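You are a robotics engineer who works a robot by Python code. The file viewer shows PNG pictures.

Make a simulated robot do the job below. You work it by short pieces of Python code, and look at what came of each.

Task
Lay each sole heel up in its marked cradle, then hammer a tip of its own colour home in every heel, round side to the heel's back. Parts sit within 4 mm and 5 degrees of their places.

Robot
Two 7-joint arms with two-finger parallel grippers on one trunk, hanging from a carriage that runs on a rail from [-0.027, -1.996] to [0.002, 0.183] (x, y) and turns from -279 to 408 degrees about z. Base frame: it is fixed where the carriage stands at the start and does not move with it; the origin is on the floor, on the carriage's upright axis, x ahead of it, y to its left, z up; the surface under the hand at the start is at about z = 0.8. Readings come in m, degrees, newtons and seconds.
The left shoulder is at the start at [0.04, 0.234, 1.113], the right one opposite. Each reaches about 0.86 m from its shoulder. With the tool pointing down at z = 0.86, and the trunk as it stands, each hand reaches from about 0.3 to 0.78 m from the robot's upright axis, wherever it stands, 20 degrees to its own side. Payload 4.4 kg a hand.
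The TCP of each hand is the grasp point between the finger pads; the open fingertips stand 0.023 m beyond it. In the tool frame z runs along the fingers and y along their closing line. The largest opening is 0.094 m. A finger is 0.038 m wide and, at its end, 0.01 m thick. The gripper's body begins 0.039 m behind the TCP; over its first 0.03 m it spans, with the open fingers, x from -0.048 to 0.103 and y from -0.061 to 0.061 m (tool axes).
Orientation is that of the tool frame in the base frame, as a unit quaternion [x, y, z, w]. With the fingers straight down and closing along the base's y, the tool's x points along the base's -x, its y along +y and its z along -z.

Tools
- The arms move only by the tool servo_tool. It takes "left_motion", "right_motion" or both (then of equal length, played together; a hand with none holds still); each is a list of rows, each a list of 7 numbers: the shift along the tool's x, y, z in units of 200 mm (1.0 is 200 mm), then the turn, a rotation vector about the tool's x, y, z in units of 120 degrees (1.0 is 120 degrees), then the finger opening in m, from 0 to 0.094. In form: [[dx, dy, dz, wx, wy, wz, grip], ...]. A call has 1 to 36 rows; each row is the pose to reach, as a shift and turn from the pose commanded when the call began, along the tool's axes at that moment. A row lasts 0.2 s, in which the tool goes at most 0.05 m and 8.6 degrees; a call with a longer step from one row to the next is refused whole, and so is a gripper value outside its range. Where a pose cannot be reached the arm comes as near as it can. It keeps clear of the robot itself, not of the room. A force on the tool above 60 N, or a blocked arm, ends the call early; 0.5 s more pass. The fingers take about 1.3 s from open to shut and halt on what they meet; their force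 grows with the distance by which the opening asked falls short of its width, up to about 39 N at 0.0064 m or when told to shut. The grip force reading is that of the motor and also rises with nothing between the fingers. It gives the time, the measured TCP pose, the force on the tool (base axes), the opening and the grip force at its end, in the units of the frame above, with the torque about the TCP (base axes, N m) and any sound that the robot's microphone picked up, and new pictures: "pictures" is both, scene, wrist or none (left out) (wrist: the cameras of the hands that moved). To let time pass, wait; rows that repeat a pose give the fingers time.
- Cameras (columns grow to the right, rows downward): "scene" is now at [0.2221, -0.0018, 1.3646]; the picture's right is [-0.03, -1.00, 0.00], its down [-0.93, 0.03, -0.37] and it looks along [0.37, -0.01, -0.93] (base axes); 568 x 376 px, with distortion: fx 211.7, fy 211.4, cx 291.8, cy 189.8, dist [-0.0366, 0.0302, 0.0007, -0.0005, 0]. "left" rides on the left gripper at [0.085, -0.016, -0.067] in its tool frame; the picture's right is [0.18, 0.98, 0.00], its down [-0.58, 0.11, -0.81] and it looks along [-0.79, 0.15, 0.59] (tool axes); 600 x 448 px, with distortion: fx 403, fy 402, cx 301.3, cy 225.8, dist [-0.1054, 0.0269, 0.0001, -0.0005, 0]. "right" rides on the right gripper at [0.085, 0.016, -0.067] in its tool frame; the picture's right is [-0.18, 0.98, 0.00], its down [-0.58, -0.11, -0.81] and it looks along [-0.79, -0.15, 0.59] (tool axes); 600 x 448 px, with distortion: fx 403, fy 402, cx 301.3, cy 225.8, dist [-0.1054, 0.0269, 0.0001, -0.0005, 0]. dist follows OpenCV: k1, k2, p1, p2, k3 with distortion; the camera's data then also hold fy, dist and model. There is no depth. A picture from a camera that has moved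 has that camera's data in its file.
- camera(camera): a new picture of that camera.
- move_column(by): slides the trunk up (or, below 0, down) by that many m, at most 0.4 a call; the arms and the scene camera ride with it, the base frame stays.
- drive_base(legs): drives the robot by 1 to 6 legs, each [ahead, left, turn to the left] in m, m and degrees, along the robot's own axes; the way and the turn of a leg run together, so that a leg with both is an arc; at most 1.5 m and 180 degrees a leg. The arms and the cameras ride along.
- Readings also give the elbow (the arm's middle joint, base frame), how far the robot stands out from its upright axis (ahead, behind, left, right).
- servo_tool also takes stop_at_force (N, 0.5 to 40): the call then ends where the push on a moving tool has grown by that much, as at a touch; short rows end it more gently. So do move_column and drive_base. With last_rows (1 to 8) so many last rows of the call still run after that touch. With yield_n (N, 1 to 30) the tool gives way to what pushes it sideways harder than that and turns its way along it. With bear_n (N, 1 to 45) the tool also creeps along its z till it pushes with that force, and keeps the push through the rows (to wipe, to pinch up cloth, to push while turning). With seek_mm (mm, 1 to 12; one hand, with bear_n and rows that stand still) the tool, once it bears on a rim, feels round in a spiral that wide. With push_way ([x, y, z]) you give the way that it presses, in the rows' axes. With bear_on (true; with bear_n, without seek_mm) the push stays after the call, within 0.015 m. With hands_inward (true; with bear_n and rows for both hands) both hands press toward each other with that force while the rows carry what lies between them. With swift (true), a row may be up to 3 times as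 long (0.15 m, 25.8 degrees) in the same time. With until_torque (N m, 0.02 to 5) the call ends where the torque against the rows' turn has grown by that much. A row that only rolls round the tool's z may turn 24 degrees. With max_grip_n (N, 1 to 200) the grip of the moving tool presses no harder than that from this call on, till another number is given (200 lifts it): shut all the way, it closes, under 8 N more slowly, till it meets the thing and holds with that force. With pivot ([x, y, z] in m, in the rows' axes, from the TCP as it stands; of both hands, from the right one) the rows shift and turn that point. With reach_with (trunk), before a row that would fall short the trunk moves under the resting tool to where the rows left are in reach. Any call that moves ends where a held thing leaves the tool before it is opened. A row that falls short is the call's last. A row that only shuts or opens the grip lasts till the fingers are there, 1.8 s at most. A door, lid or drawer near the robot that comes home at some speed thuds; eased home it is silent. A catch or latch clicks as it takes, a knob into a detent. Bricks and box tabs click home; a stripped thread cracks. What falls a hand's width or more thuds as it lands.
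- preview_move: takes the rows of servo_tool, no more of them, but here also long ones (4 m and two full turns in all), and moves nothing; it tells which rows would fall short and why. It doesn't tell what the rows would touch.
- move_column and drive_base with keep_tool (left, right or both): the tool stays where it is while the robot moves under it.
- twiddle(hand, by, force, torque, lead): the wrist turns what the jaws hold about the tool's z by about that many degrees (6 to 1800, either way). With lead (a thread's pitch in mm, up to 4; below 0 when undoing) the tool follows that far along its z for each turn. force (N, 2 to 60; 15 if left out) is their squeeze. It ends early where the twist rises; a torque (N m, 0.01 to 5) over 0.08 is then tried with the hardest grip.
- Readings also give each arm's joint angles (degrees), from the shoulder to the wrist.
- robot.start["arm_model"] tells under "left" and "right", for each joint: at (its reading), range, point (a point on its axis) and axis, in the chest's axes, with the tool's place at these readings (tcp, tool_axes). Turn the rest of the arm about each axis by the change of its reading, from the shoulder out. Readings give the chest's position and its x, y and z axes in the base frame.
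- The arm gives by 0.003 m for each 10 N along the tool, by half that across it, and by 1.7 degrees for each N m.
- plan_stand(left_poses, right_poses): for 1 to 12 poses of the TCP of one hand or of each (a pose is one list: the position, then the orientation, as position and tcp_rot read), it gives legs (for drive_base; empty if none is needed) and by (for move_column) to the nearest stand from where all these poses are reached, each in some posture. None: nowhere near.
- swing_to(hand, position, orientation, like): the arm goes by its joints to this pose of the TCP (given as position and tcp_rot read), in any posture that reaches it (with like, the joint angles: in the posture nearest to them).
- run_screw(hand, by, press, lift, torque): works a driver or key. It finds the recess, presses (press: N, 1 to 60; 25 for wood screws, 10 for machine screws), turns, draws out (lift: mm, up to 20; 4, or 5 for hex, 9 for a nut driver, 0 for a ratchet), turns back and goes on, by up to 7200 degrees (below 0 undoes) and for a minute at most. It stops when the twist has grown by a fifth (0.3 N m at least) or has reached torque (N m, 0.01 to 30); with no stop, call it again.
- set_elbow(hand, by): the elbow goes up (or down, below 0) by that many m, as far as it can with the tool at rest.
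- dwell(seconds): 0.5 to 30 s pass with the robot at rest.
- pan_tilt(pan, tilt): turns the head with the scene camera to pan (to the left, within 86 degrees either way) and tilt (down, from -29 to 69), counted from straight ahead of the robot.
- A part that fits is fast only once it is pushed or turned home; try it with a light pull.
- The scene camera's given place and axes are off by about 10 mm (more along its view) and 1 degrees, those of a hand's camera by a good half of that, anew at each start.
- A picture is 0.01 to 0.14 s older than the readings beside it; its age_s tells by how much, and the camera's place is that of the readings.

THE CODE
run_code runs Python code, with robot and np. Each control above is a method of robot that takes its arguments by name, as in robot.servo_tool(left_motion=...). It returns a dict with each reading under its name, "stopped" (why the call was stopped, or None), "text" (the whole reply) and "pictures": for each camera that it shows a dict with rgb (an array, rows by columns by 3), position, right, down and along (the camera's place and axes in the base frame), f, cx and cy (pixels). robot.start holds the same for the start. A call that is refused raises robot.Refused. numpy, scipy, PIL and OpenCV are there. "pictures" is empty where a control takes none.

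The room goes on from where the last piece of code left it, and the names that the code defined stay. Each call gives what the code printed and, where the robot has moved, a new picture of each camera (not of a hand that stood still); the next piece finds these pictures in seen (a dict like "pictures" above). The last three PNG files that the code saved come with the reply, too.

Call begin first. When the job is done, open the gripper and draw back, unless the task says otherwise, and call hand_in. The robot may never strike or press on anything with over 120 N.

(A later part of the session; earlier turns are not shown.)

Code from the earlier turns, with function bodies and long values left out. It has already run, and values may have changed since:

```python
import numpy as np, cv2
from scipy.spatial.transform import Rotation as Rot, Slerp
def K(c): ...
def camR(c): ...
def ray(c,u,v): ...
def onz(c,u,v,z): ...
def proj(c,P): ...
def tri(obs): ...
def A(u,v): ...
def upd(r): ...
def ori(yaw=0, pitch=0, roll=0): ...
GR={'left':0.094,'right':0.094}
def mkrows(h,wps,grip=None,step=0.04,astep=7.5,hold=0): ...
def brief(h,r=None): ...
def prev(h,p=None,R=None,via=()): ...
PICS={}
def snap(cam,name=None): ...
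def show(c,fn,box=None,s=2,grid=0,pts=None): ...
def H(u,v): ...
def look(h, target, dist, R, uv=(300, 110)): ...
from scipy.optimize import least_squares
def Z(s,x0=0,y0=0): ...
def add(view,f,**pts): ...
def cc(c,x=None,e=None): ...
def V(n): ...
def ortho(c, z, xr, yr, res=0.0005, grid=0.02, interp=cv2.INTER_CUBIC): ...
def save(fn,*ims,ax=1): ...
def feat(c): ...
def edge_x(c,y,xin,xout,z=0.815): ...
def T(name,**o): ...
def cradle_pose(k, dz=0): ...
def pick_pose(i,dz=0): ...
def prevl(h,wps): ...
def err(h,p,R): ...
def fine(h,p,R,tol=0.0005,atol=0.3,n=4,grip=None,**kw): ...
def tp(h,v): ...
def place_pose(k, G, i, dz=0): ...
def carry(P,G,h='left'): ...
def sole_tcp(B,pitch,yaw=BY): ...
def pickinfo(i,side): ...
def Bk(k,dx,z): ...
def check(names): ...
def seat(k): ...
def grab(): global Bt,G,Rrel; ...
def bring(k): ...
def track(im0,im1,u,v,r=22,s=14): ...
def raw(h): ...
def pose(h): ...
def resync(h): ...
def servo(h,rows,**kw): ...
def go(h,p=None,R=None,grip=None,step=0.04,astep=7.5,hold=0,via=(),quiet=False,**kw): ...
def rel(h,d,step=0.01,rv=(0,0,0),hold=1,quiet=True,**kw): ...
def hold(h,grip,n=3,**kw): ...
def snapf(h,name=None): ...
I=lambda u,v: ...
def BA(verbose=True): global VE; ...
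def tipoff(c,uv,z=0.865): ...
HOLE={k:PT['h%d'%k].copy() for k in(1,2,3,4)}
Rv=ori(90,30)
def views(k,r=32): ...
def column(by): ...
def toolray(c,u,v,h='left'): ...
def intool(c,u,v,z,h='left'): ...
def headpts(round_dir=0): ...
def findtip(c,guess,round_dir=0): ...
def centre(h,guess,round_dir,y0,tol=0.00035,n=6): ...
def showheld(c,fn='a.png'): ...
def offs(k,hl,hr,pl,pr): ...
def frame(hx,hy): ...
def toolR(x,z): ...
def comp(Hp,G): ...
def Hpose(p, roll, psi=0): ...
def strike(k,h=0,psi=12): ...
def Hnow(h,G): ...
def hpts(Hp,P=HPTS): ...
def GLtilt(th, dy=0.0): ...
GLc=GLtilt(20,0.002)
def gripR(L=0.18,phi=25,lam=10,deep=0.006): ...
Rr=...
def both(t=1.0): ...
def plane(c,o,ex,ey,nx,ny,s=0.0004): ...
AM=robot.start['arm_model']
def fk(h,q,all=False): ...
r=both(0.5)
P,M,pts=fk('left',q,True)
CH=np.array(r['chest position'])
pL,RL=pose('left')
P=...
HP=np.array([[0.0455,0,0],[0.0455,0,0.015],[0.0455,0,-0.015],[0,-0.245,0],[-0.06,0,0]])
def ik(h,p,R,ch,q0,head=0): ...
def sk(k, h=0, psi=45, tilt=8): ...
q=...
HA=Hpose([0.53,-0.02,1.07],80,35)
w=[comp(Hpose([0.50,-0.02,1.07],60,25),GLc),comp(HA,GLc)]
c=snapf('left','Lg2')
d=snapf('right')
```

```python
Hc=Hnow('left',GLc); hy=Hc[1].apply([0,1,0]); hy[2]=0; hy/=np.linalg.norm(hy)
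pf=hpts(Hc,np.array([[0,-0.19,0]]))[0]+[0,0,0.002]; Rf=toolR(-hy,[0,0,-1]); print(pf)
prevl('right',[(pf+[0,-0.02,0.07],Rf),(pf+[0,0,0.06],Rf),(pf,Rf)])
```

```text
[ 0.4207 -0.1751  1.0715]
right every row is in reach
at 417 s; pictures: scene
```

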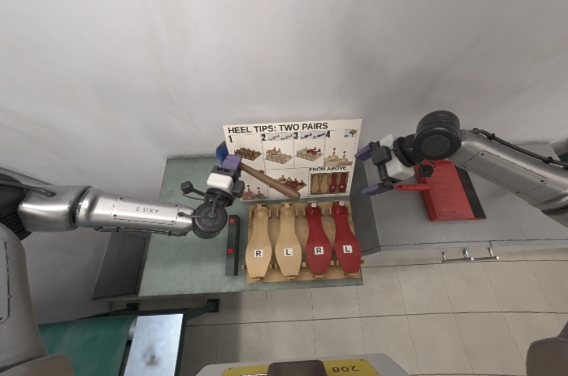

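```python
go('right',pf+[0,0,0.062],Rf,0.06,via=[([0.43,-0.33,1.135],ori(75,15))],hold=1)
c=snapf('right'); a=show(c,None,None,1.5,0,proj(c,hpts(Hnow('left',GLc))))
save('a.png',a)
```

```text
right t 419.4 p [ 0.4197 -0.1758  1.1333] z [-0.      0.0015 -1.    ] x [-0.5758 -0.8176 -0.0012] F [-0.1, -0.1, -0.3] M [-0.03, 0.0, 0.0] w 0.0603 gf 0.0 q [79.6, 16.1, -81.3, 109.9, 82.4, -98.6, 37.5]
at 419 s; pictures: scene, right, a.png
```

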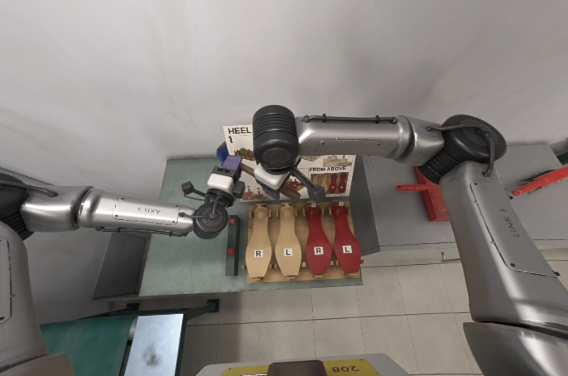

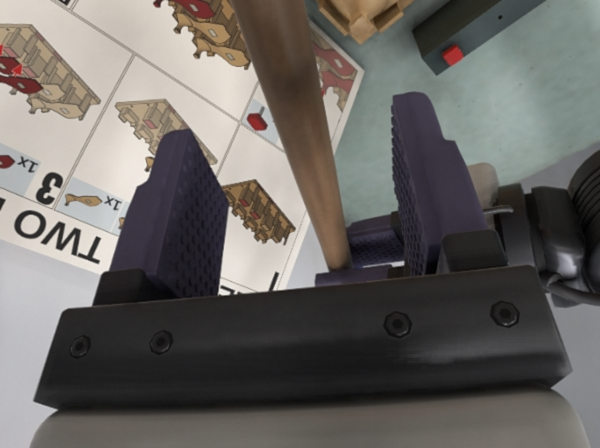

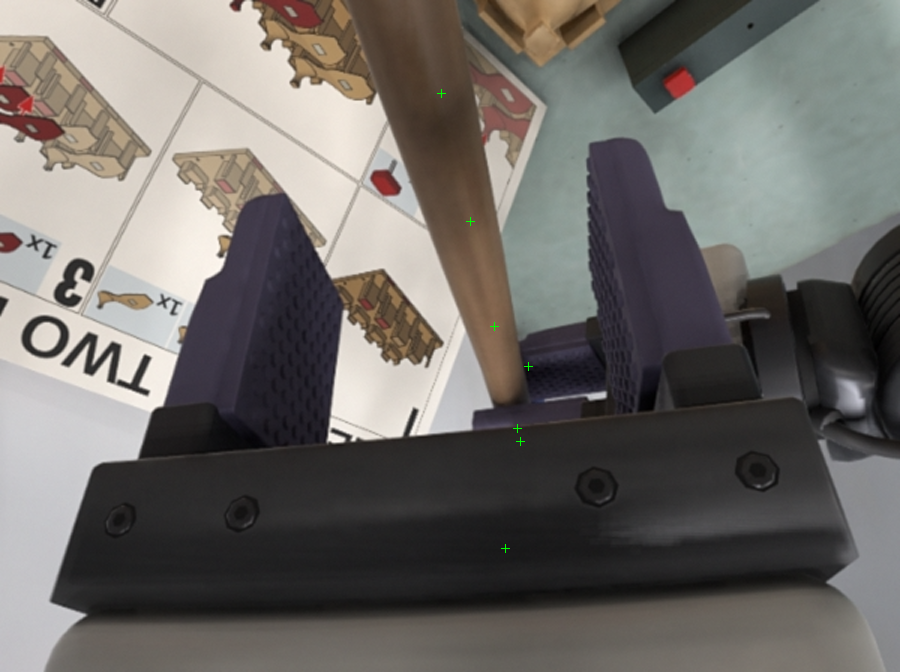

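```python
pf2=pf+Rf.apply([0,-0.003,0])
go('right',pf2,Rf,0.06,step=0.01,stop_at_force=6)
hold('right',0.034,4)
PV=np.array([-0.019,0,0.0105])
def turnL(deg,n):
    rows=[[0,0,0,0,deg*(i+1)/n/120,0,0.0] for i in range(n)]; rows.append(rows[-1])
    r=servo('left',rows,pivot=list(PV),stop_at_force=8); brief('left'); brief('right')
print(GR['left'])
turnL(-14,8)
c=snapf('left'); d=snapf('right'); save('a.png',show(c,None,None,1.5),show(d,None,None,1.5))
```

```text
right t 422.4 p [ 0.4235 -0.1769  1.0713] z [-0.0002  0.0004 -1.    ] x [-0.5757 -0.8177 -0.0002] F [0.4, -0.6, -0.7] M [0.01, 0.0, -0.01] w 0.0603 gf 0.0 q [75.2, 16.5, -86.2, 107.2, 76.3, -93.6, 35.0]  
right t 423.9 p [ 0.424  -0.1769  1.0711] z [-0.0004  0.0007 -1.    ] x [-0.5762 -0.8173 -0.0004] F [-0.1, -0.2, 0.3] M [-0.01, 0.03, -0.03] w 0.034 gf 0.0 q [75.2, 16.5, -86.2, 107.1, 76.4, -93.6, 34.8]  
0.0
left t 426.0 p [ 0.4957 -0.0487  1.0714] z [ 0.8637 -0.473  -0.174 ] x [0.483  0.8754 0.0177] F [1.6, -1.9, -4.1] M [-0.1, 0.17, 0.29] w 0.022 gf 38.4 q [84.7, 48.1, -124.0, 125.3, -33.8, -56.2, 25.9]  
right t 426.0 p [ 0.424  -0.1769  1.0711] z [-0.0004  0.0007 -1.    ] x [-0.5762 -0.8173 -0.0004] F [-1.0, 2.1, -0.8] M [-0.01, 0.02, -0.03] w 0.0344 gf 0.4 q [75.5, 16.4, -85.9, 107.4, 76.8, -93.9, 35.1]
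at 426 s; pictures: scene, right, left, a.png
```

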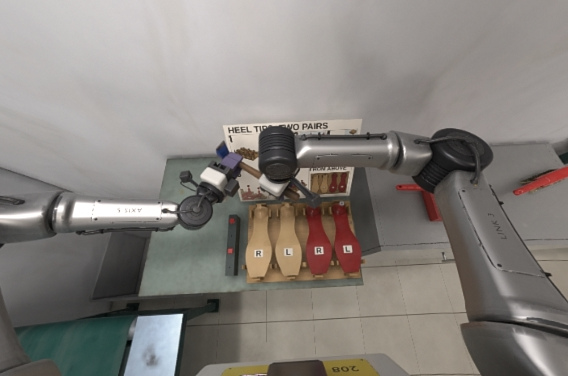

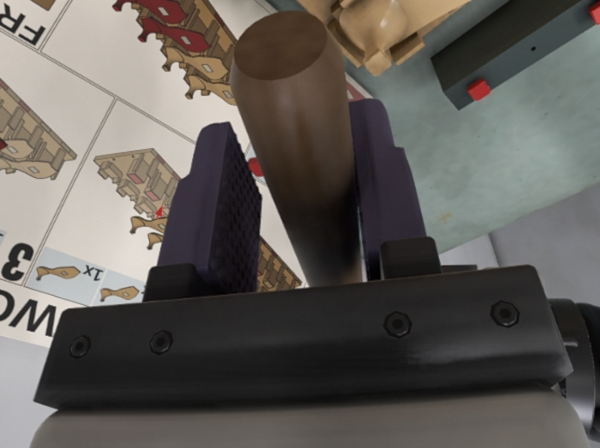

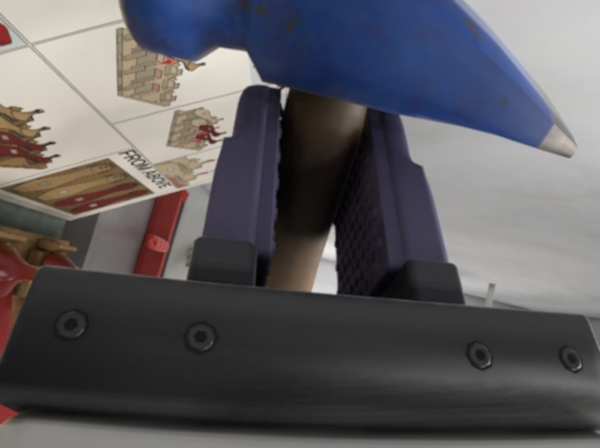

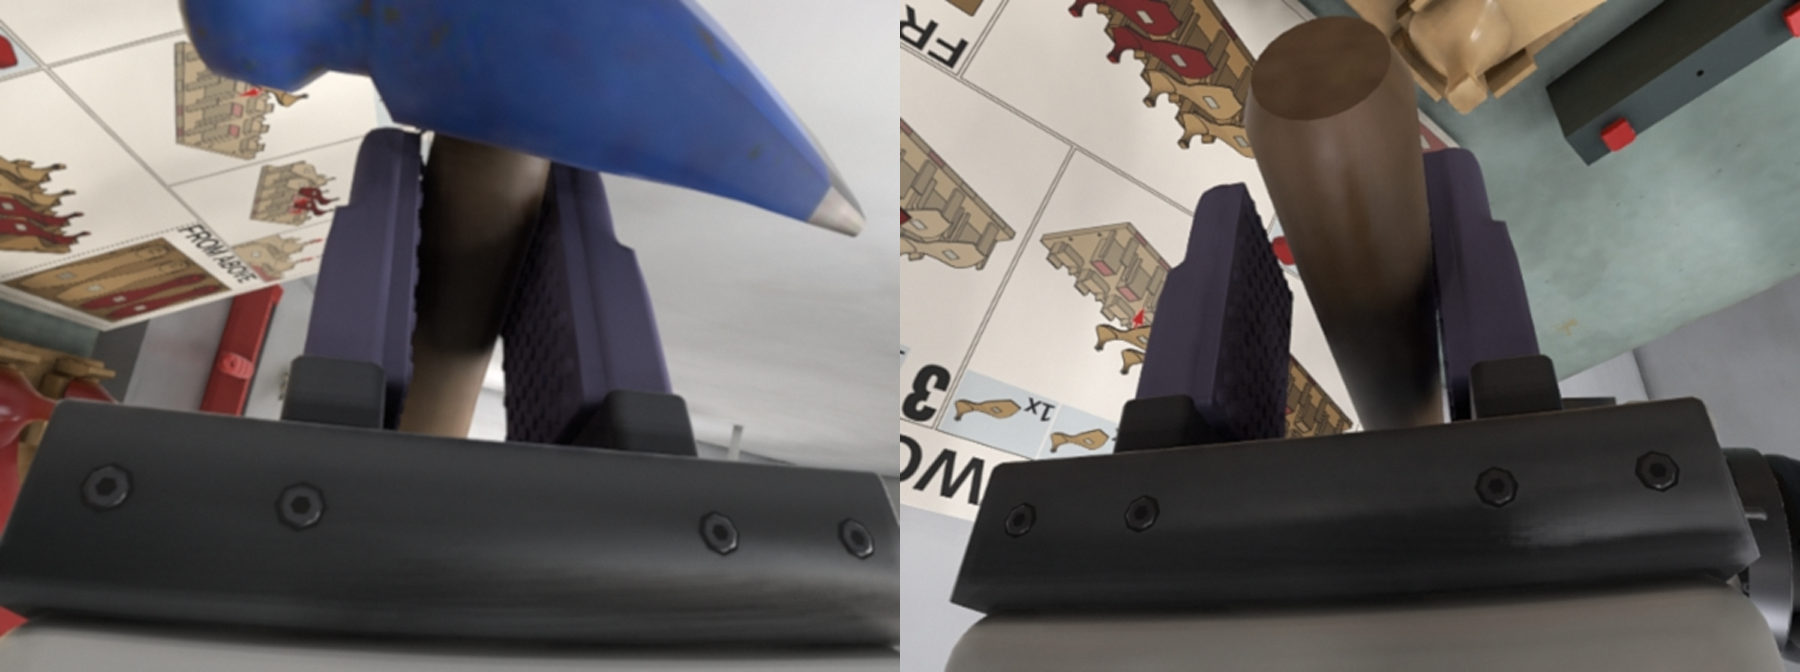

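```python
turnL(-13,8)
c=snapf('left'); d=snapf('right'); a=show(c,None,None,1.5)
hold('right',0.06,3)
rel('right',[0,0,0.062],step=0.02)
c=snapf('left','Lg3'); d=snapf('right','Rg3'); brief('left')
G=GLtilt(-3)
save('a.png',show(c,None,None,1.5,0,proj(c,hpts(Hnow('left',G)))),show(d,None,None,1.5,0,proj(d,hpts(Hnow('left',G)))))
```

```text
left t 428.1 p [ 0.5004 -0.0494  1.0707] z [ 0.7338 -0.6567 -0.1742] x [ 0.6638  0.7476 -0.0219] F [0.4, -1.0, -5.5] M [0.0, 0.03, 0.32] w 0.0219 gf 38.5 q [84.5, 52.1, -122.0, 121.1, -46.0, -37.3, 35.4]  
right t 428.1 p [ 0.424  -0.1769  1.0711] z [-0.0004  0.0007 -1.    ] x [-0.5762 -0.8173 -0.0004] F [-2.2, 2.0, 0.9] M [-0.01, 0.02, -0.04] w 0.0344 gf 0.5 q [75.6, 16.4, -85.9, 107.3, 76.8, -93.9, 35.1]  
right t 429.3 p [ 0.4243 -0.177   1.071 ] z [-0.0005  0.0009 -1.    ] x [-0.5767 -0.817  -0.0005] F [0.1, 0.5, 0.6] M [-0.03, 0.0, -0.02] w 0.0604 gf 0.1 q [75.6, 16.5, -85.9, 107.2, 76.8, -93.9, 35.0]  
left t 430.5 p [ 0.5004 -0.0494  1.0707] z [ 0.7338 -0.6567 -0.1742] x [ 0.6638  0.7476 -0.0219] F [0.0, -0.1, -4.9] M [-0.05, 0.11, -0.01] w 0.0219 gf 39.3 q [84.5, 52.3, -121.8, 121.1, -46.6, -36.7, 35.8]
at 431 s; pictures: scene, right, left, a.png
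```

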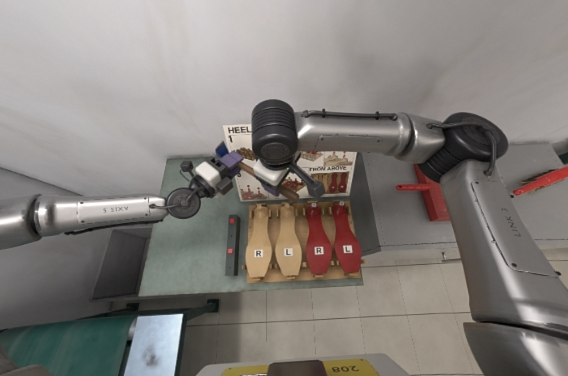

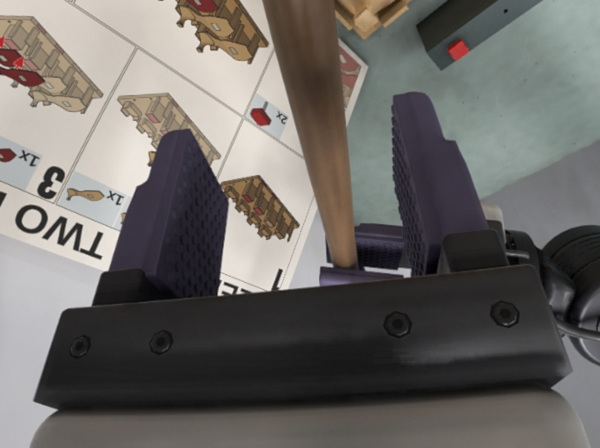

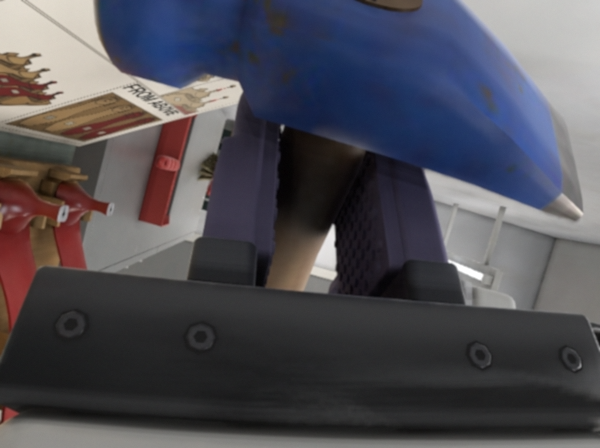

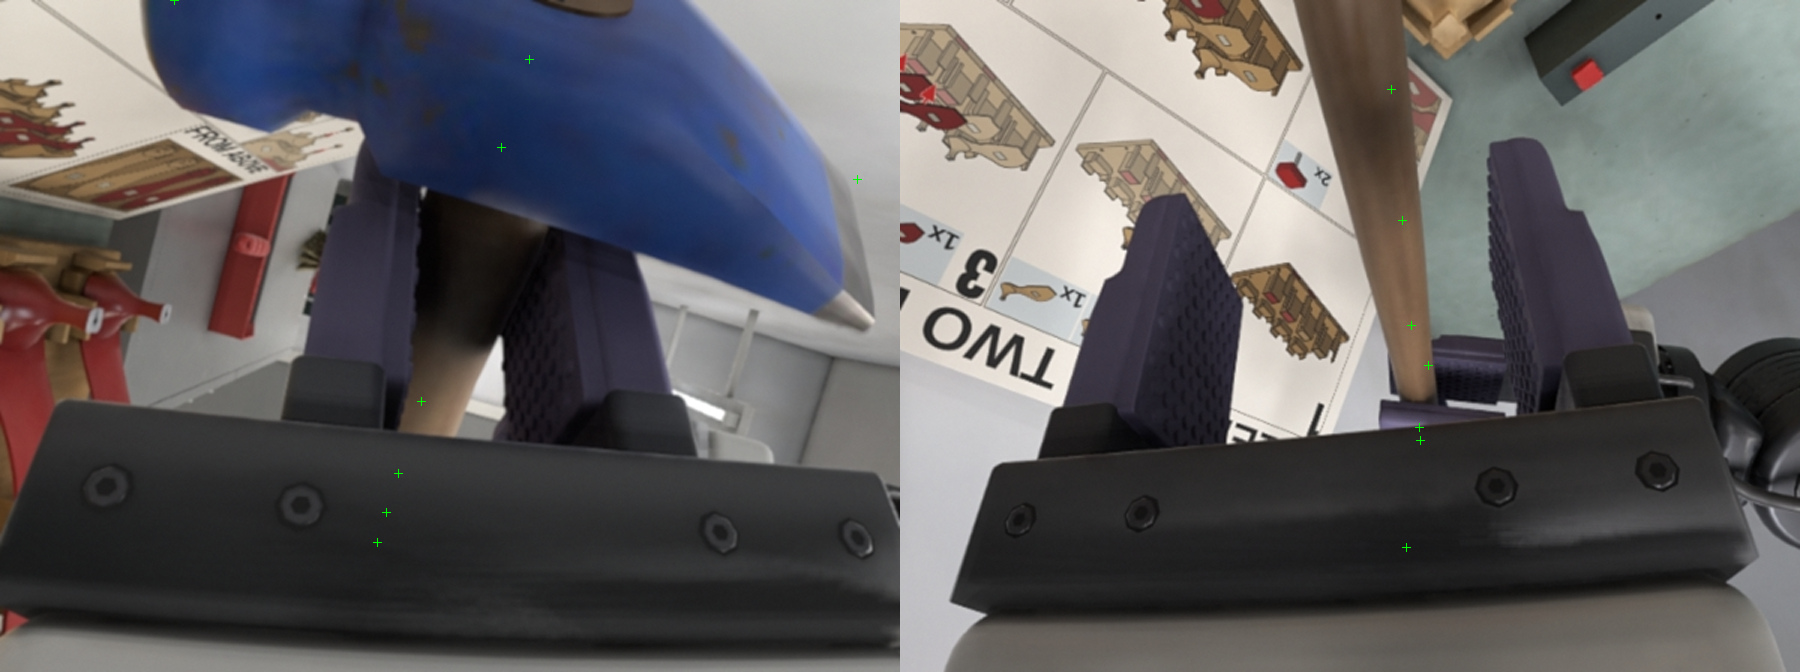

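```python
go('right',[0.44,-0.40,1.10],ori(80,30),0.09,via=[([0.43,-0.33,1.14],ori(70,15))])
GLc=GLtilt(-2)
d=snapf('right','Gs2'); HP=np.array([[0.0455,0,0],[0.0455,0,0.015],[0.0455,0,-0.015],[0,-0.243,0],[-0.055,0,0.013],[-0.055,0,-0.013],[0,0,0]])
uv=proj(d,hpts(Hnow('left',GLc),HP)); print(uv)
save('a.png',show(d,None,(290,140,470,300),6,20,uv))
def sk(k,h=0,psi=72,tilt=7):
    R=Hpose([0,0,0],90-tilt,psi)[1]
    return HOLE[k]+[0,0,0.005+h]-R.apply([0.0455,0,0]),R
for k in (1,2,3,4):
    print(k); prevl('left',[comp(sk(1,0.12),GLc),comp(sk(k,0.12),GLc),comp(sk(k,-0.02),GLc)])
```

```text
right t 432.4 p [ 0.4399 -0.3999  1.0997] z [ 0.087   0.493  -0.8657] x [-0.1508 -0.8524 -0.5006] F [1.2, 1.2, 0.8] M [0.0, 0.01, 0.02] w 0.0902 gf 0.0 q [62.9, 60.7, -69.8, 121.3, 88.9, -65.8, -24.3]  
[[327.8073 193.2278]
 [317.057  191.5088]
 [338.3377 194.9172]
 [463.3268 188.4582]
 [313.5053 270.7237]
 [332.5979 272.3451]
 [325.7554 228.0989]]
1
left every row is in reach
2
left every row is in reach
3
left every row is in reach
4
left every row is in reach
at 432 s; pictures: scene, right, a.png
```

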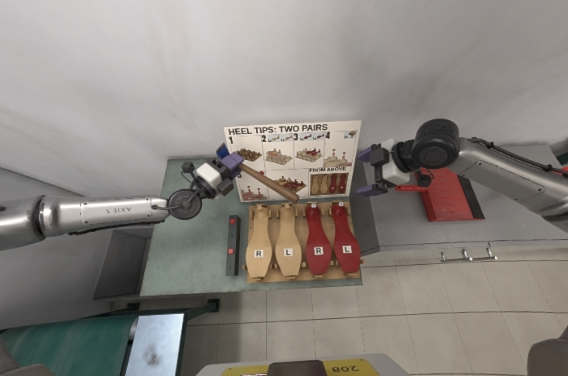

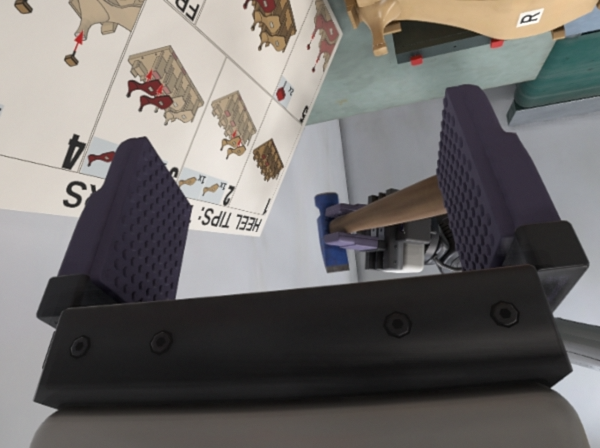

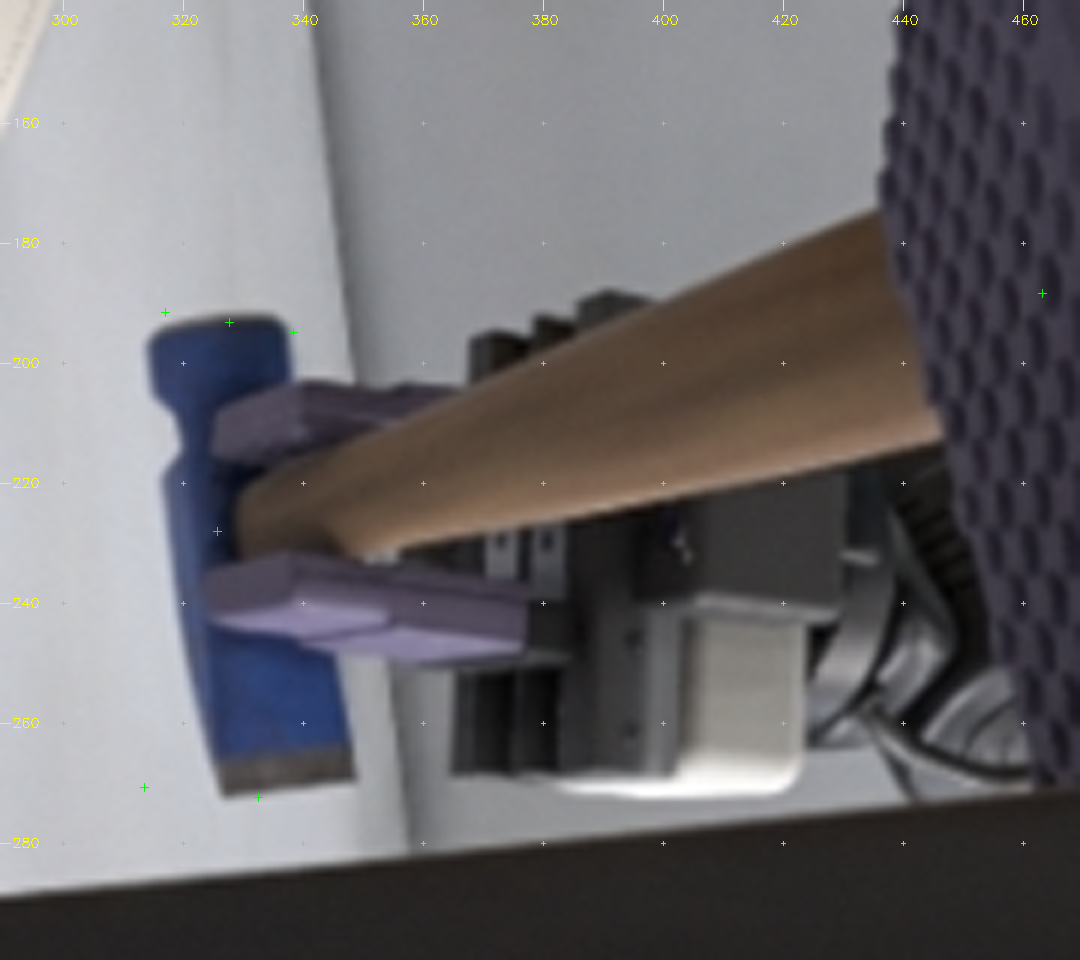

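```python
c1,c2,c3=cc(PICS['Gs2']),cc(PICS['Lg3']),cc(PICS['Rg3'])
def linedist(c,Hp,uv):
    a,b=proj(c,hpts(Hp,np.array([[0,-0.06,0],[0,-0.19,0]]))); d=(b-a)/np.linalg.norm(b-a); e=np.array(uv)-a; return e[0]*d[1]-e[1]*d[0]
Hb=Hnow('left',GLc)
def mk(x): return Hb[0]+Hb[1].apply(x[:3]),Hb[1]*Rot.from_rotvec(x[3:6])
def f(x):
    Hp=mk(x); l,w=x[6:8]
    r=[*(proj(c1,hpts(Hp,np.array([[-l,0,w],[-l,0,-w],[0.0455,0,0]])))-[[326.3,272.3],[348.7,269.3],[326,193.5]]).ravel()]
    r+=[*(0.15*(proj(c2,hpts(Hp,np.array([[-l,0,-w]])))[0]-[583,214]))]
    r+=[linedist(c1,Hp,(436,193.5)),linedist(c1,Hp,(365,217.5)),0.4*linedist(c3,Hp,(298,0)),0.6*linedist(c3,Hp,(341,250)),0.2*linedist(c2,Hp,(289,280))]
    r+=[(l-0.055)*500,(w-0.014)*1000,x[1]*500,x[0]*1000]
    return np.array(r)
s=least_squares(f,[0,0,0,0,0,0,0.055,0.014],x_scale=[1e-3]*3+[.02]*3+[1e-3]*2); print(np.round(s.x[:3]*1000,1),np.round(np.degrees(s.x[3:6]),1),s.x[6:],np.round(s.fun,1))
Hp=mk(s.x); pL,RL=pose('left'); GLc=(Hp[1].inv().apply(pL-Hp[0]),Hp[1].inv()*RL); print(GLc)
print('in tool',np.round(RL.inv().apply(hpts(Hp,np.array([[0,0,0],[0.0455,0,0],[0,-0.028,0],[0,-0.066,0]]))-pL)*1000,1))
th=np.linspace(0,2*np.pi,13)[:-1]; RIM=np.c_[0.043+0*th,0.015*np.cos(th),0.015*np.sin(th)]
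HP=np.r_[RIM,[[0.0455,0,0],[0,-0.243,0],[-s.x[6],0,s.x[7]],[-s.x[6],0,-s.x[7]],[0,0,0],[0,0.015,0],[0,-0.1,0],[0,-0.15,0]]]
save('a.png',show(c1,None,(290,140,470,300),4.2,0,proj(c1,hpts(Hp,HP))),show(c2,None,None,1.5,0,proj(c2,hpts(Hp,HP))))
```

```text
[-0.7 -5.6 -4.6] [ -4.1 -13.1   0.1] [0.0532 0.0146] [ 0.2 -0.  -0.6 -0.6 -0.7 -0.3  1.6 -0.4  0.2 -0.2 -0.4  1.5  1.9 -0.9  0.6 -2.8 -0.7]
(array([-0.0005, -0.0375, -0.0075]), Rotation.from_matrix(array([[ 0.0168, -0.9738,  0.2268],
                            [ 0.9948, -0.0065, -0.1019],
                            [ 0.1007,  0.2273,  0.9686]])))
in tool [[ 38.1   1.    3.5]
 [ 38.8 -43.3  13.8]
 [ 10.2   1.1   6.4]
 [-27.6   1.4  10.2]]
at 432 s; pictures: a.png
```

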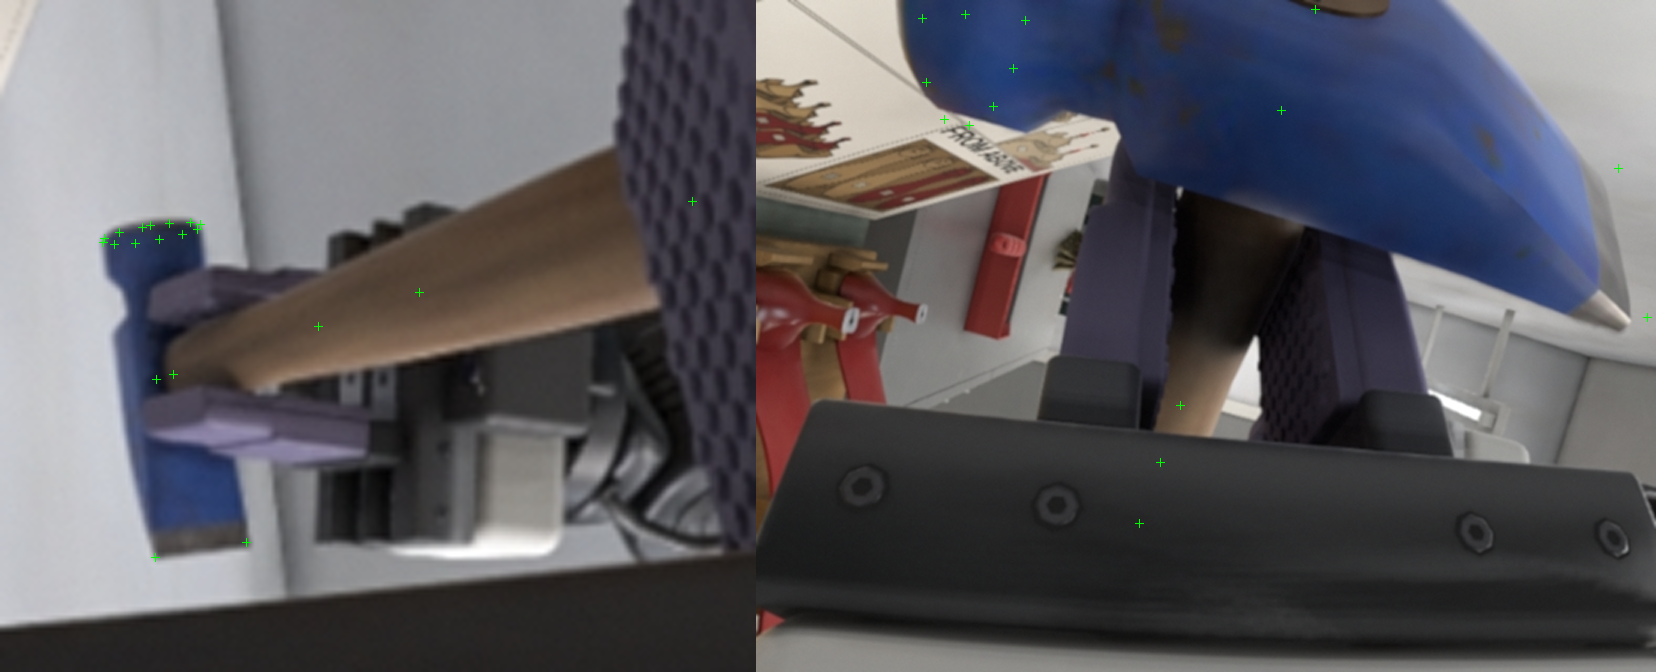

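```python
def sk(k,h=0,psi=66,tilt=0):
    R=Hpose([0,0,0],90-tilt,psi)[1]
    return HOLE[k]+[0,0,0.005+h]-R.apply([0.0455,0,0]),R
go('left',*comp(sk(1,0.08),GLc),step=0.02,astep=5,hold=1)
go('right',[0.415,-0.29,0.95],Rv,0.09,hold=1)
d=snapf('right','Gs3'); uv=proj(d,hpts(Hnow('left',GLc),HP))
save('a.png',show(d,None,(180,100,480,310),5,20,np.r_[uv,proj(d,HOLE[1]+[0,0,0.005])])); r=both(0.5); print(r['left_elbow'],r['chest position'])
```

```text
left t 435.0 p [ 0.3953 -0.099   1.0152] z [ 0.2994 -0.9269 -0.2263] x [ 0.9501  0.3114 -0.0184] F [-0.4, -0.4, -5.5] M [0.0, 0.12, -0.03] w 0.0219 gf 39.3 q [75.1, 51.0, -121.7, 120.2, -95.6, -19.2, 66.4]  
right t 436.7 p [ 0.4159 -0.2894  0.9495] z [-0.0015  0.4987 -0.8668] x [ 0.0001 -0.8668 -0.4987] F [0.1, 0.7, 0.6] M [-0.02, -0.01, 0.02] w 0.0902 gf 0.0 q [52.2, 42.8, -80.3, 111.7, 71.5, -57.6, -26.5]  
L [ 0.3954 -0.0984  1.0139] F[-0.1, -0.3, -4.9] M[-0.05, 0.14, 0.0] Mt[-0.   -0.03 -0.14] w0.0219 | R [ 0.4174 -0.288   0.9484] F[0.1, 0.5, 0.4] M[-0.01, 0.04, -0.01] Mt[-0.03  0.01  0.03] w0.0902 | 
[0.2825, 0.3172, 1.232] [-0.0036, -0.1912, 1.3127]
at 437 s; pictures: scene, right, left, a.png
```

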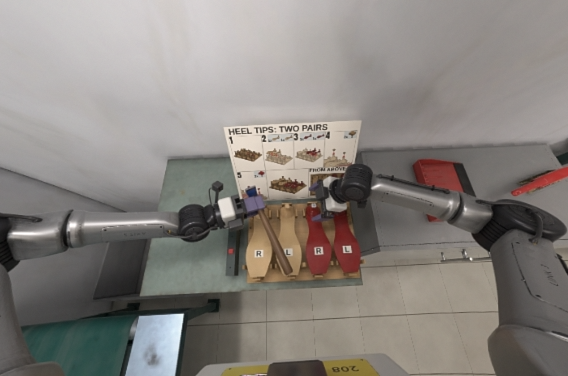

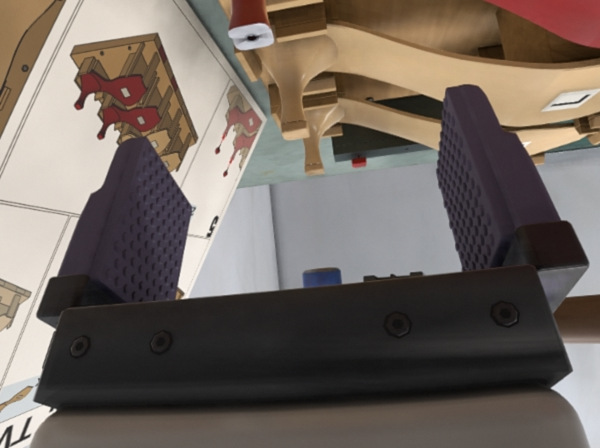

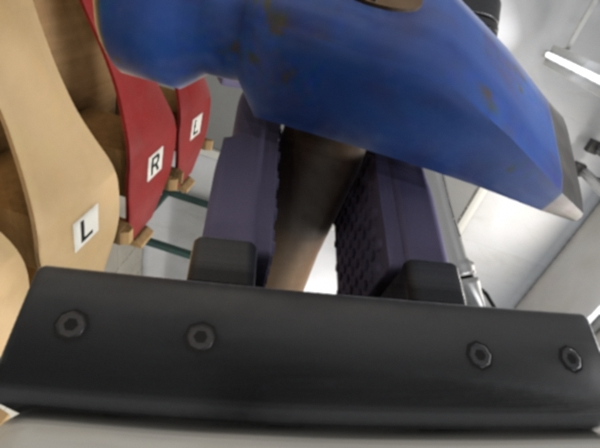

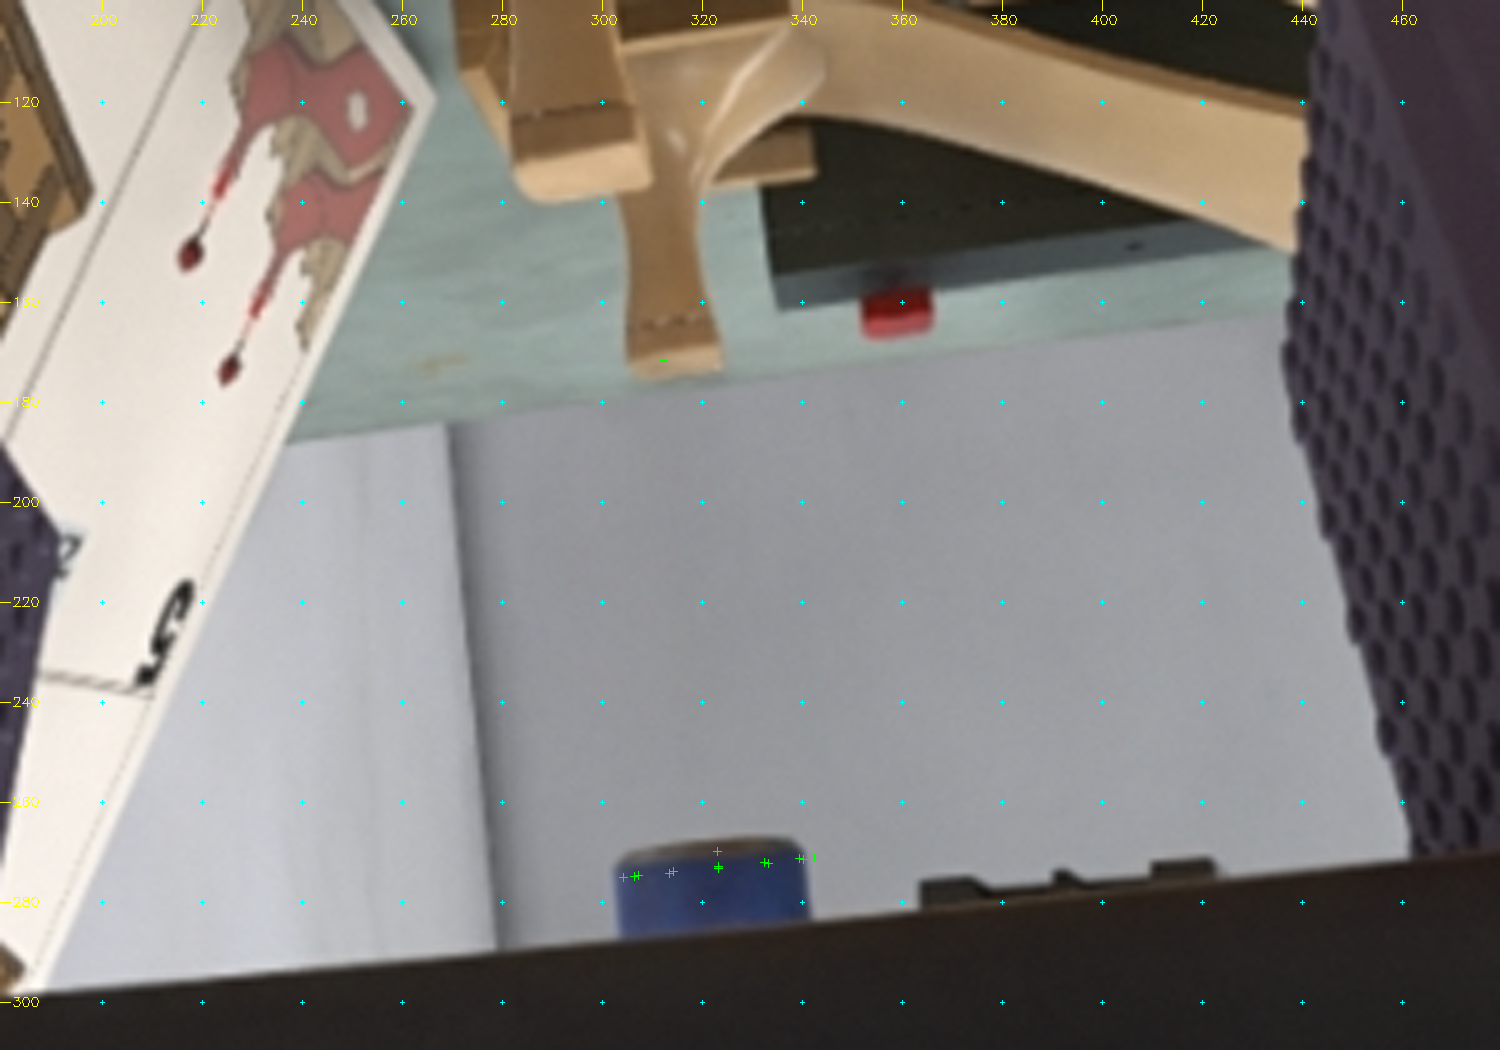

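```python
go('left',*comp(sk(1,0.012),GLc),step=0.01,hold=1,stop_at_force=5)
d=snapf('right','Gs4'); uv=proj(d,hpts(Hnow('left',GLc),HP))
a=show(d,None,(260,110,460,300),4.5,20,np.r_[uv,proj(d,HOLE[1]+[0,0,0.005])])
print(prev('right',[0.515,-0.20,1.0],ori(130,25)))
save('a.png',a)
```

```text
left t 440.3 p [ 0.3953 -0.0991  0.948 ] z [ 0.2998 -0.9268 -0.2264] x [ 0.95    0.3117 -0.018 ] F [-0.4, -0.1, -5.1] M [0.01, 0.12, 0.02] w 0.0219 gf 38.8 q [69.1, 45.9, -124.4, 110.7, -103.7, -25.9, 71.3]  
every row is in reach
{'stopped': None, 'text': 'every row is in reach', 'every row is in reach': '', 'pictures': {}}
at 440 s; pictures: scene, left, a.png
```

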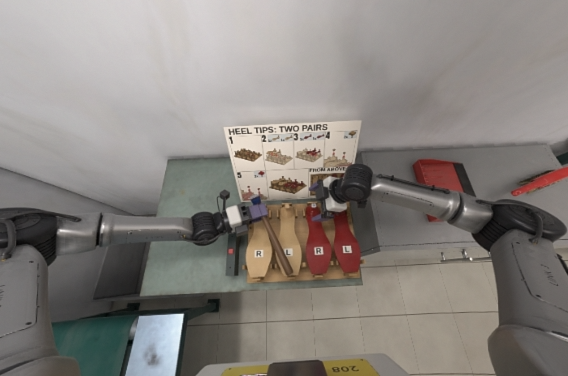

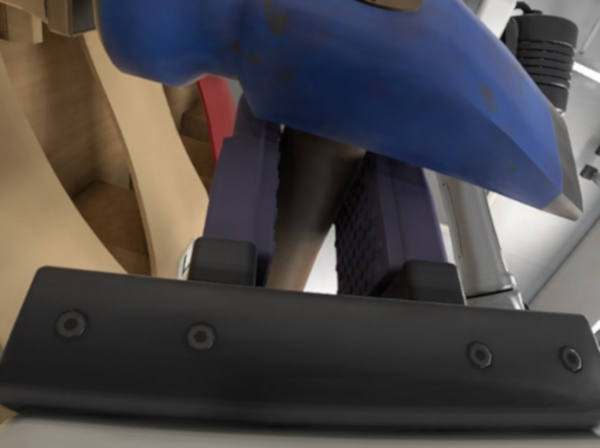

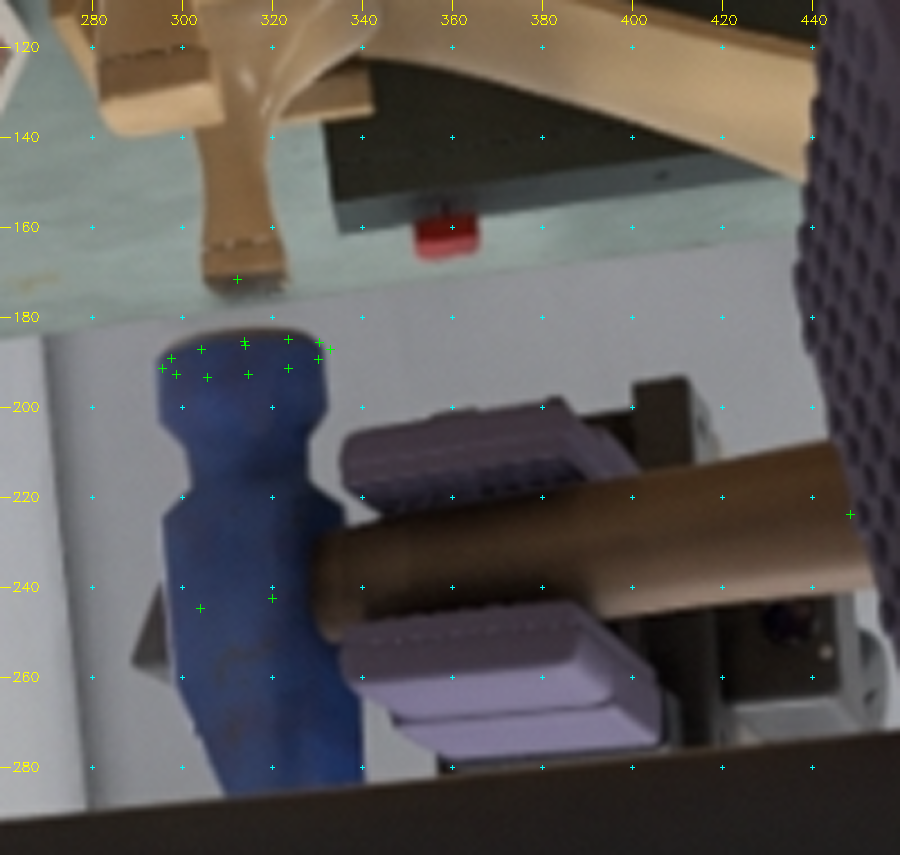

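```python
r0=both(1.0)
r=rel('left',[0,0,-0.016],step=0.002,hold=0,stop_at_force=4,quiet=False); print(r['stopped'])
r1=both(1.0)
dF=np.array(r1['left_ft_force'])-r0['left_ft_force']; dM=np.array(r1['left_moment'])-r0['left_moment']; print(dF,dM,'contact xy',np.array(r1['left_position'])[:2]+np.array([-dM[1],dM[0]])/dF[2])
d=snapf('right'); save('a.png',show(d,None,(260,110,460,300),4.5,20))
```

```text
L [ 0.3952 -0.0986  0.9487] F[0.5, 0.0, -5.8] M[0.01, 0.08, 0.01] Mt[ 0.03 -0.01 -0.07] w0.0219 | R [ 0.4174 -0.2881  0.9484] F[-0.4, -0.3, 1.2] M[0.01, 0.01, 0.02] Mt[-0.02 -0.01 -0.01] w0.0902 | 
left t 443.4 p [ 0.3942 -0.0995  0.9385] z [ 0.2998 -0.9268 -0.2264] x [ 0.95    0.3117 -0.018 ] F [0.0, 0.7, -4.0] M [-0.02, 0.05, 0.03] w 0.0219 gf 39.4 q [68.2, 45.3, -124.8, 109.2, -104.8, -27.0, 71.8] STOP stopped in row 8 (left hand): the force on the tool changed by as much as was asked; the commanded pose now lies on the row's line, as far along as the tool got
stopped in row 8 (left hand): the force on the tool changed by as much as was asked; the commanded pose now lies on the row's line, as far along as the tool got
L [ 0.3941 -0.0995  0.9386] F[-0.3, -0.2, -3.6] M[0.0, 0.04, -0.03] Mt[ 0.01 -0.04 -0.03] w0.0219 | R [ 0.4174 -0.2881  0.9484] F[-0.3, -0.7, 0.2] M[0.0, 0.0, -0.04] Mt[ 0.02 -0.    0.03] w0.0902 | 
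[-0.8 -0.2  2.2] [-0.01 -0.04 -0.04] contact xy [ 0.4123 -0.104 ]
at 444 s; pictures: scene, left, a.png
```

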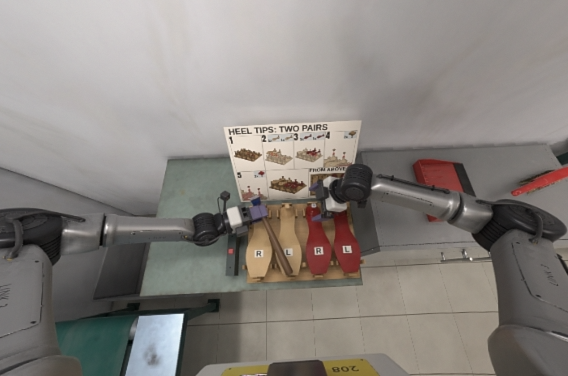

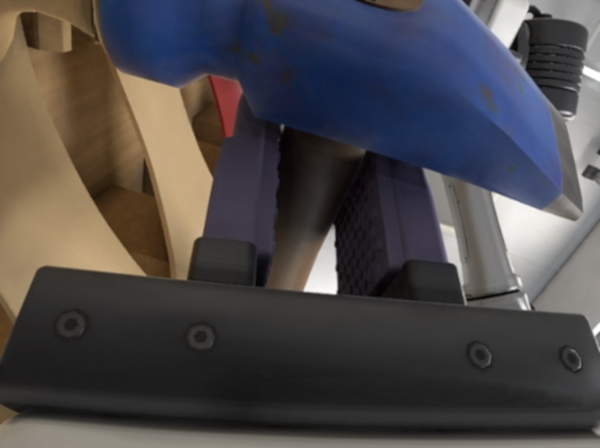

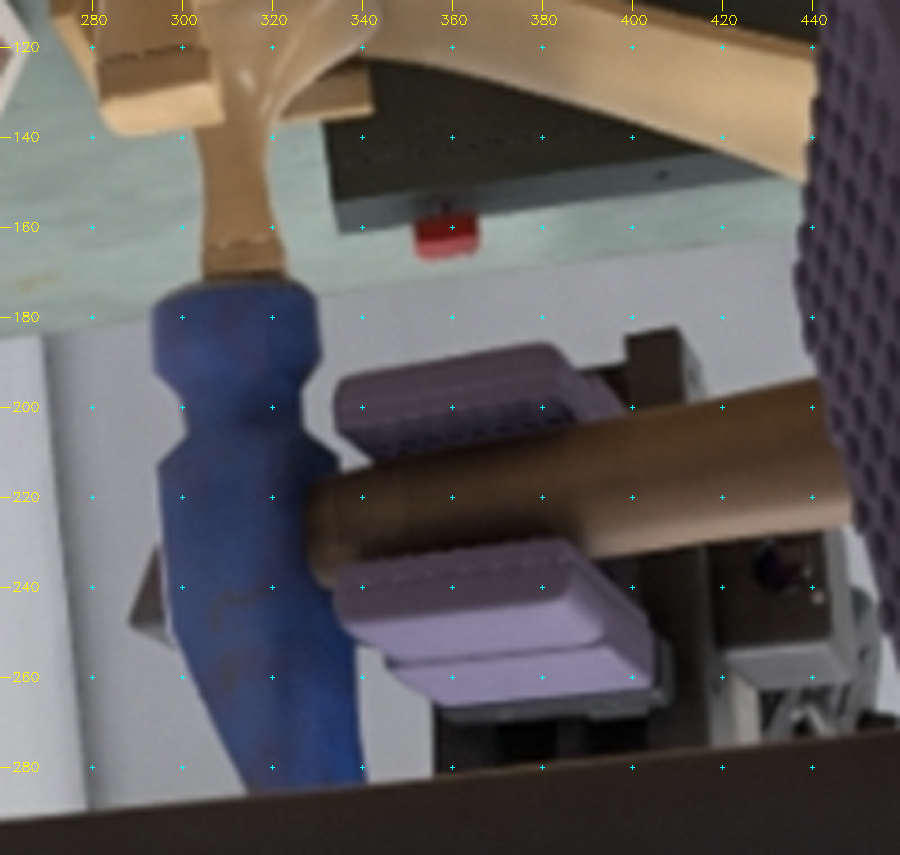

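```python
ZC=0.9387
def skp(k,h=0):
    p,R=comp(sk(k,0),GLc); p[2]=ZC+h; return p,R
def blow(zs,k=1,**kw):
    # zs: heights of the face over the tip, row by row
    p,R=pose('left'); rows=[]
    for z in zs:
        t=skp(k,z)[0]; rows.append([*(R.inv().apply(t-p)/0.2),0,0,0,0.0])
    r=servo('left',rows,swift=True,**kw); brief('left')
    print([l for l in r['text'].split('\n') if not l.startswith(('left_','right','time','trunk','robot x','stands','chest','head pan','left joints'))])
    return r
go('left',*skp(1,0.06),step=0.02,hold=1)
r=blow([-0.005,-0.005,0.03,0.06,0.06])
c=snapf('left'); d=snapf('right')
save('a.png',show(d,None,(270,125,350,200),9,10),show(c,None,(0,0,600,448),675/448))
```

```text
left t 445.8 p [ 0.3967 -0.0996  0.9985] z [ 0.2988 -0.9272 -0.2258] x [ 0.9504  0.3106 -0.0178] F [0.0, 0.2, -5.1] M [0.0, 0.11, -0.02] w 0.0219 gf 38.9 q [72.5, 49.9, -120.9, 117.6, -98.8, -20.0, 68.2]  
left t 447.1 p [ 0.3951 -0.0998  0.9991] z [ 0.2981 -0.9273 -0.2262] x [ 0.9506  0.3098 -0.017 ] F [-0.8, -1.2, -5.0] M [-0.01, 0.12, 0.02] w 0.0219 gf 38.9 q [71.5, 50.2, -119.7, 118.2, -97.3, -19.1, 66.1]  
[]
at 447 s; pictures: scene, left, a.png
```

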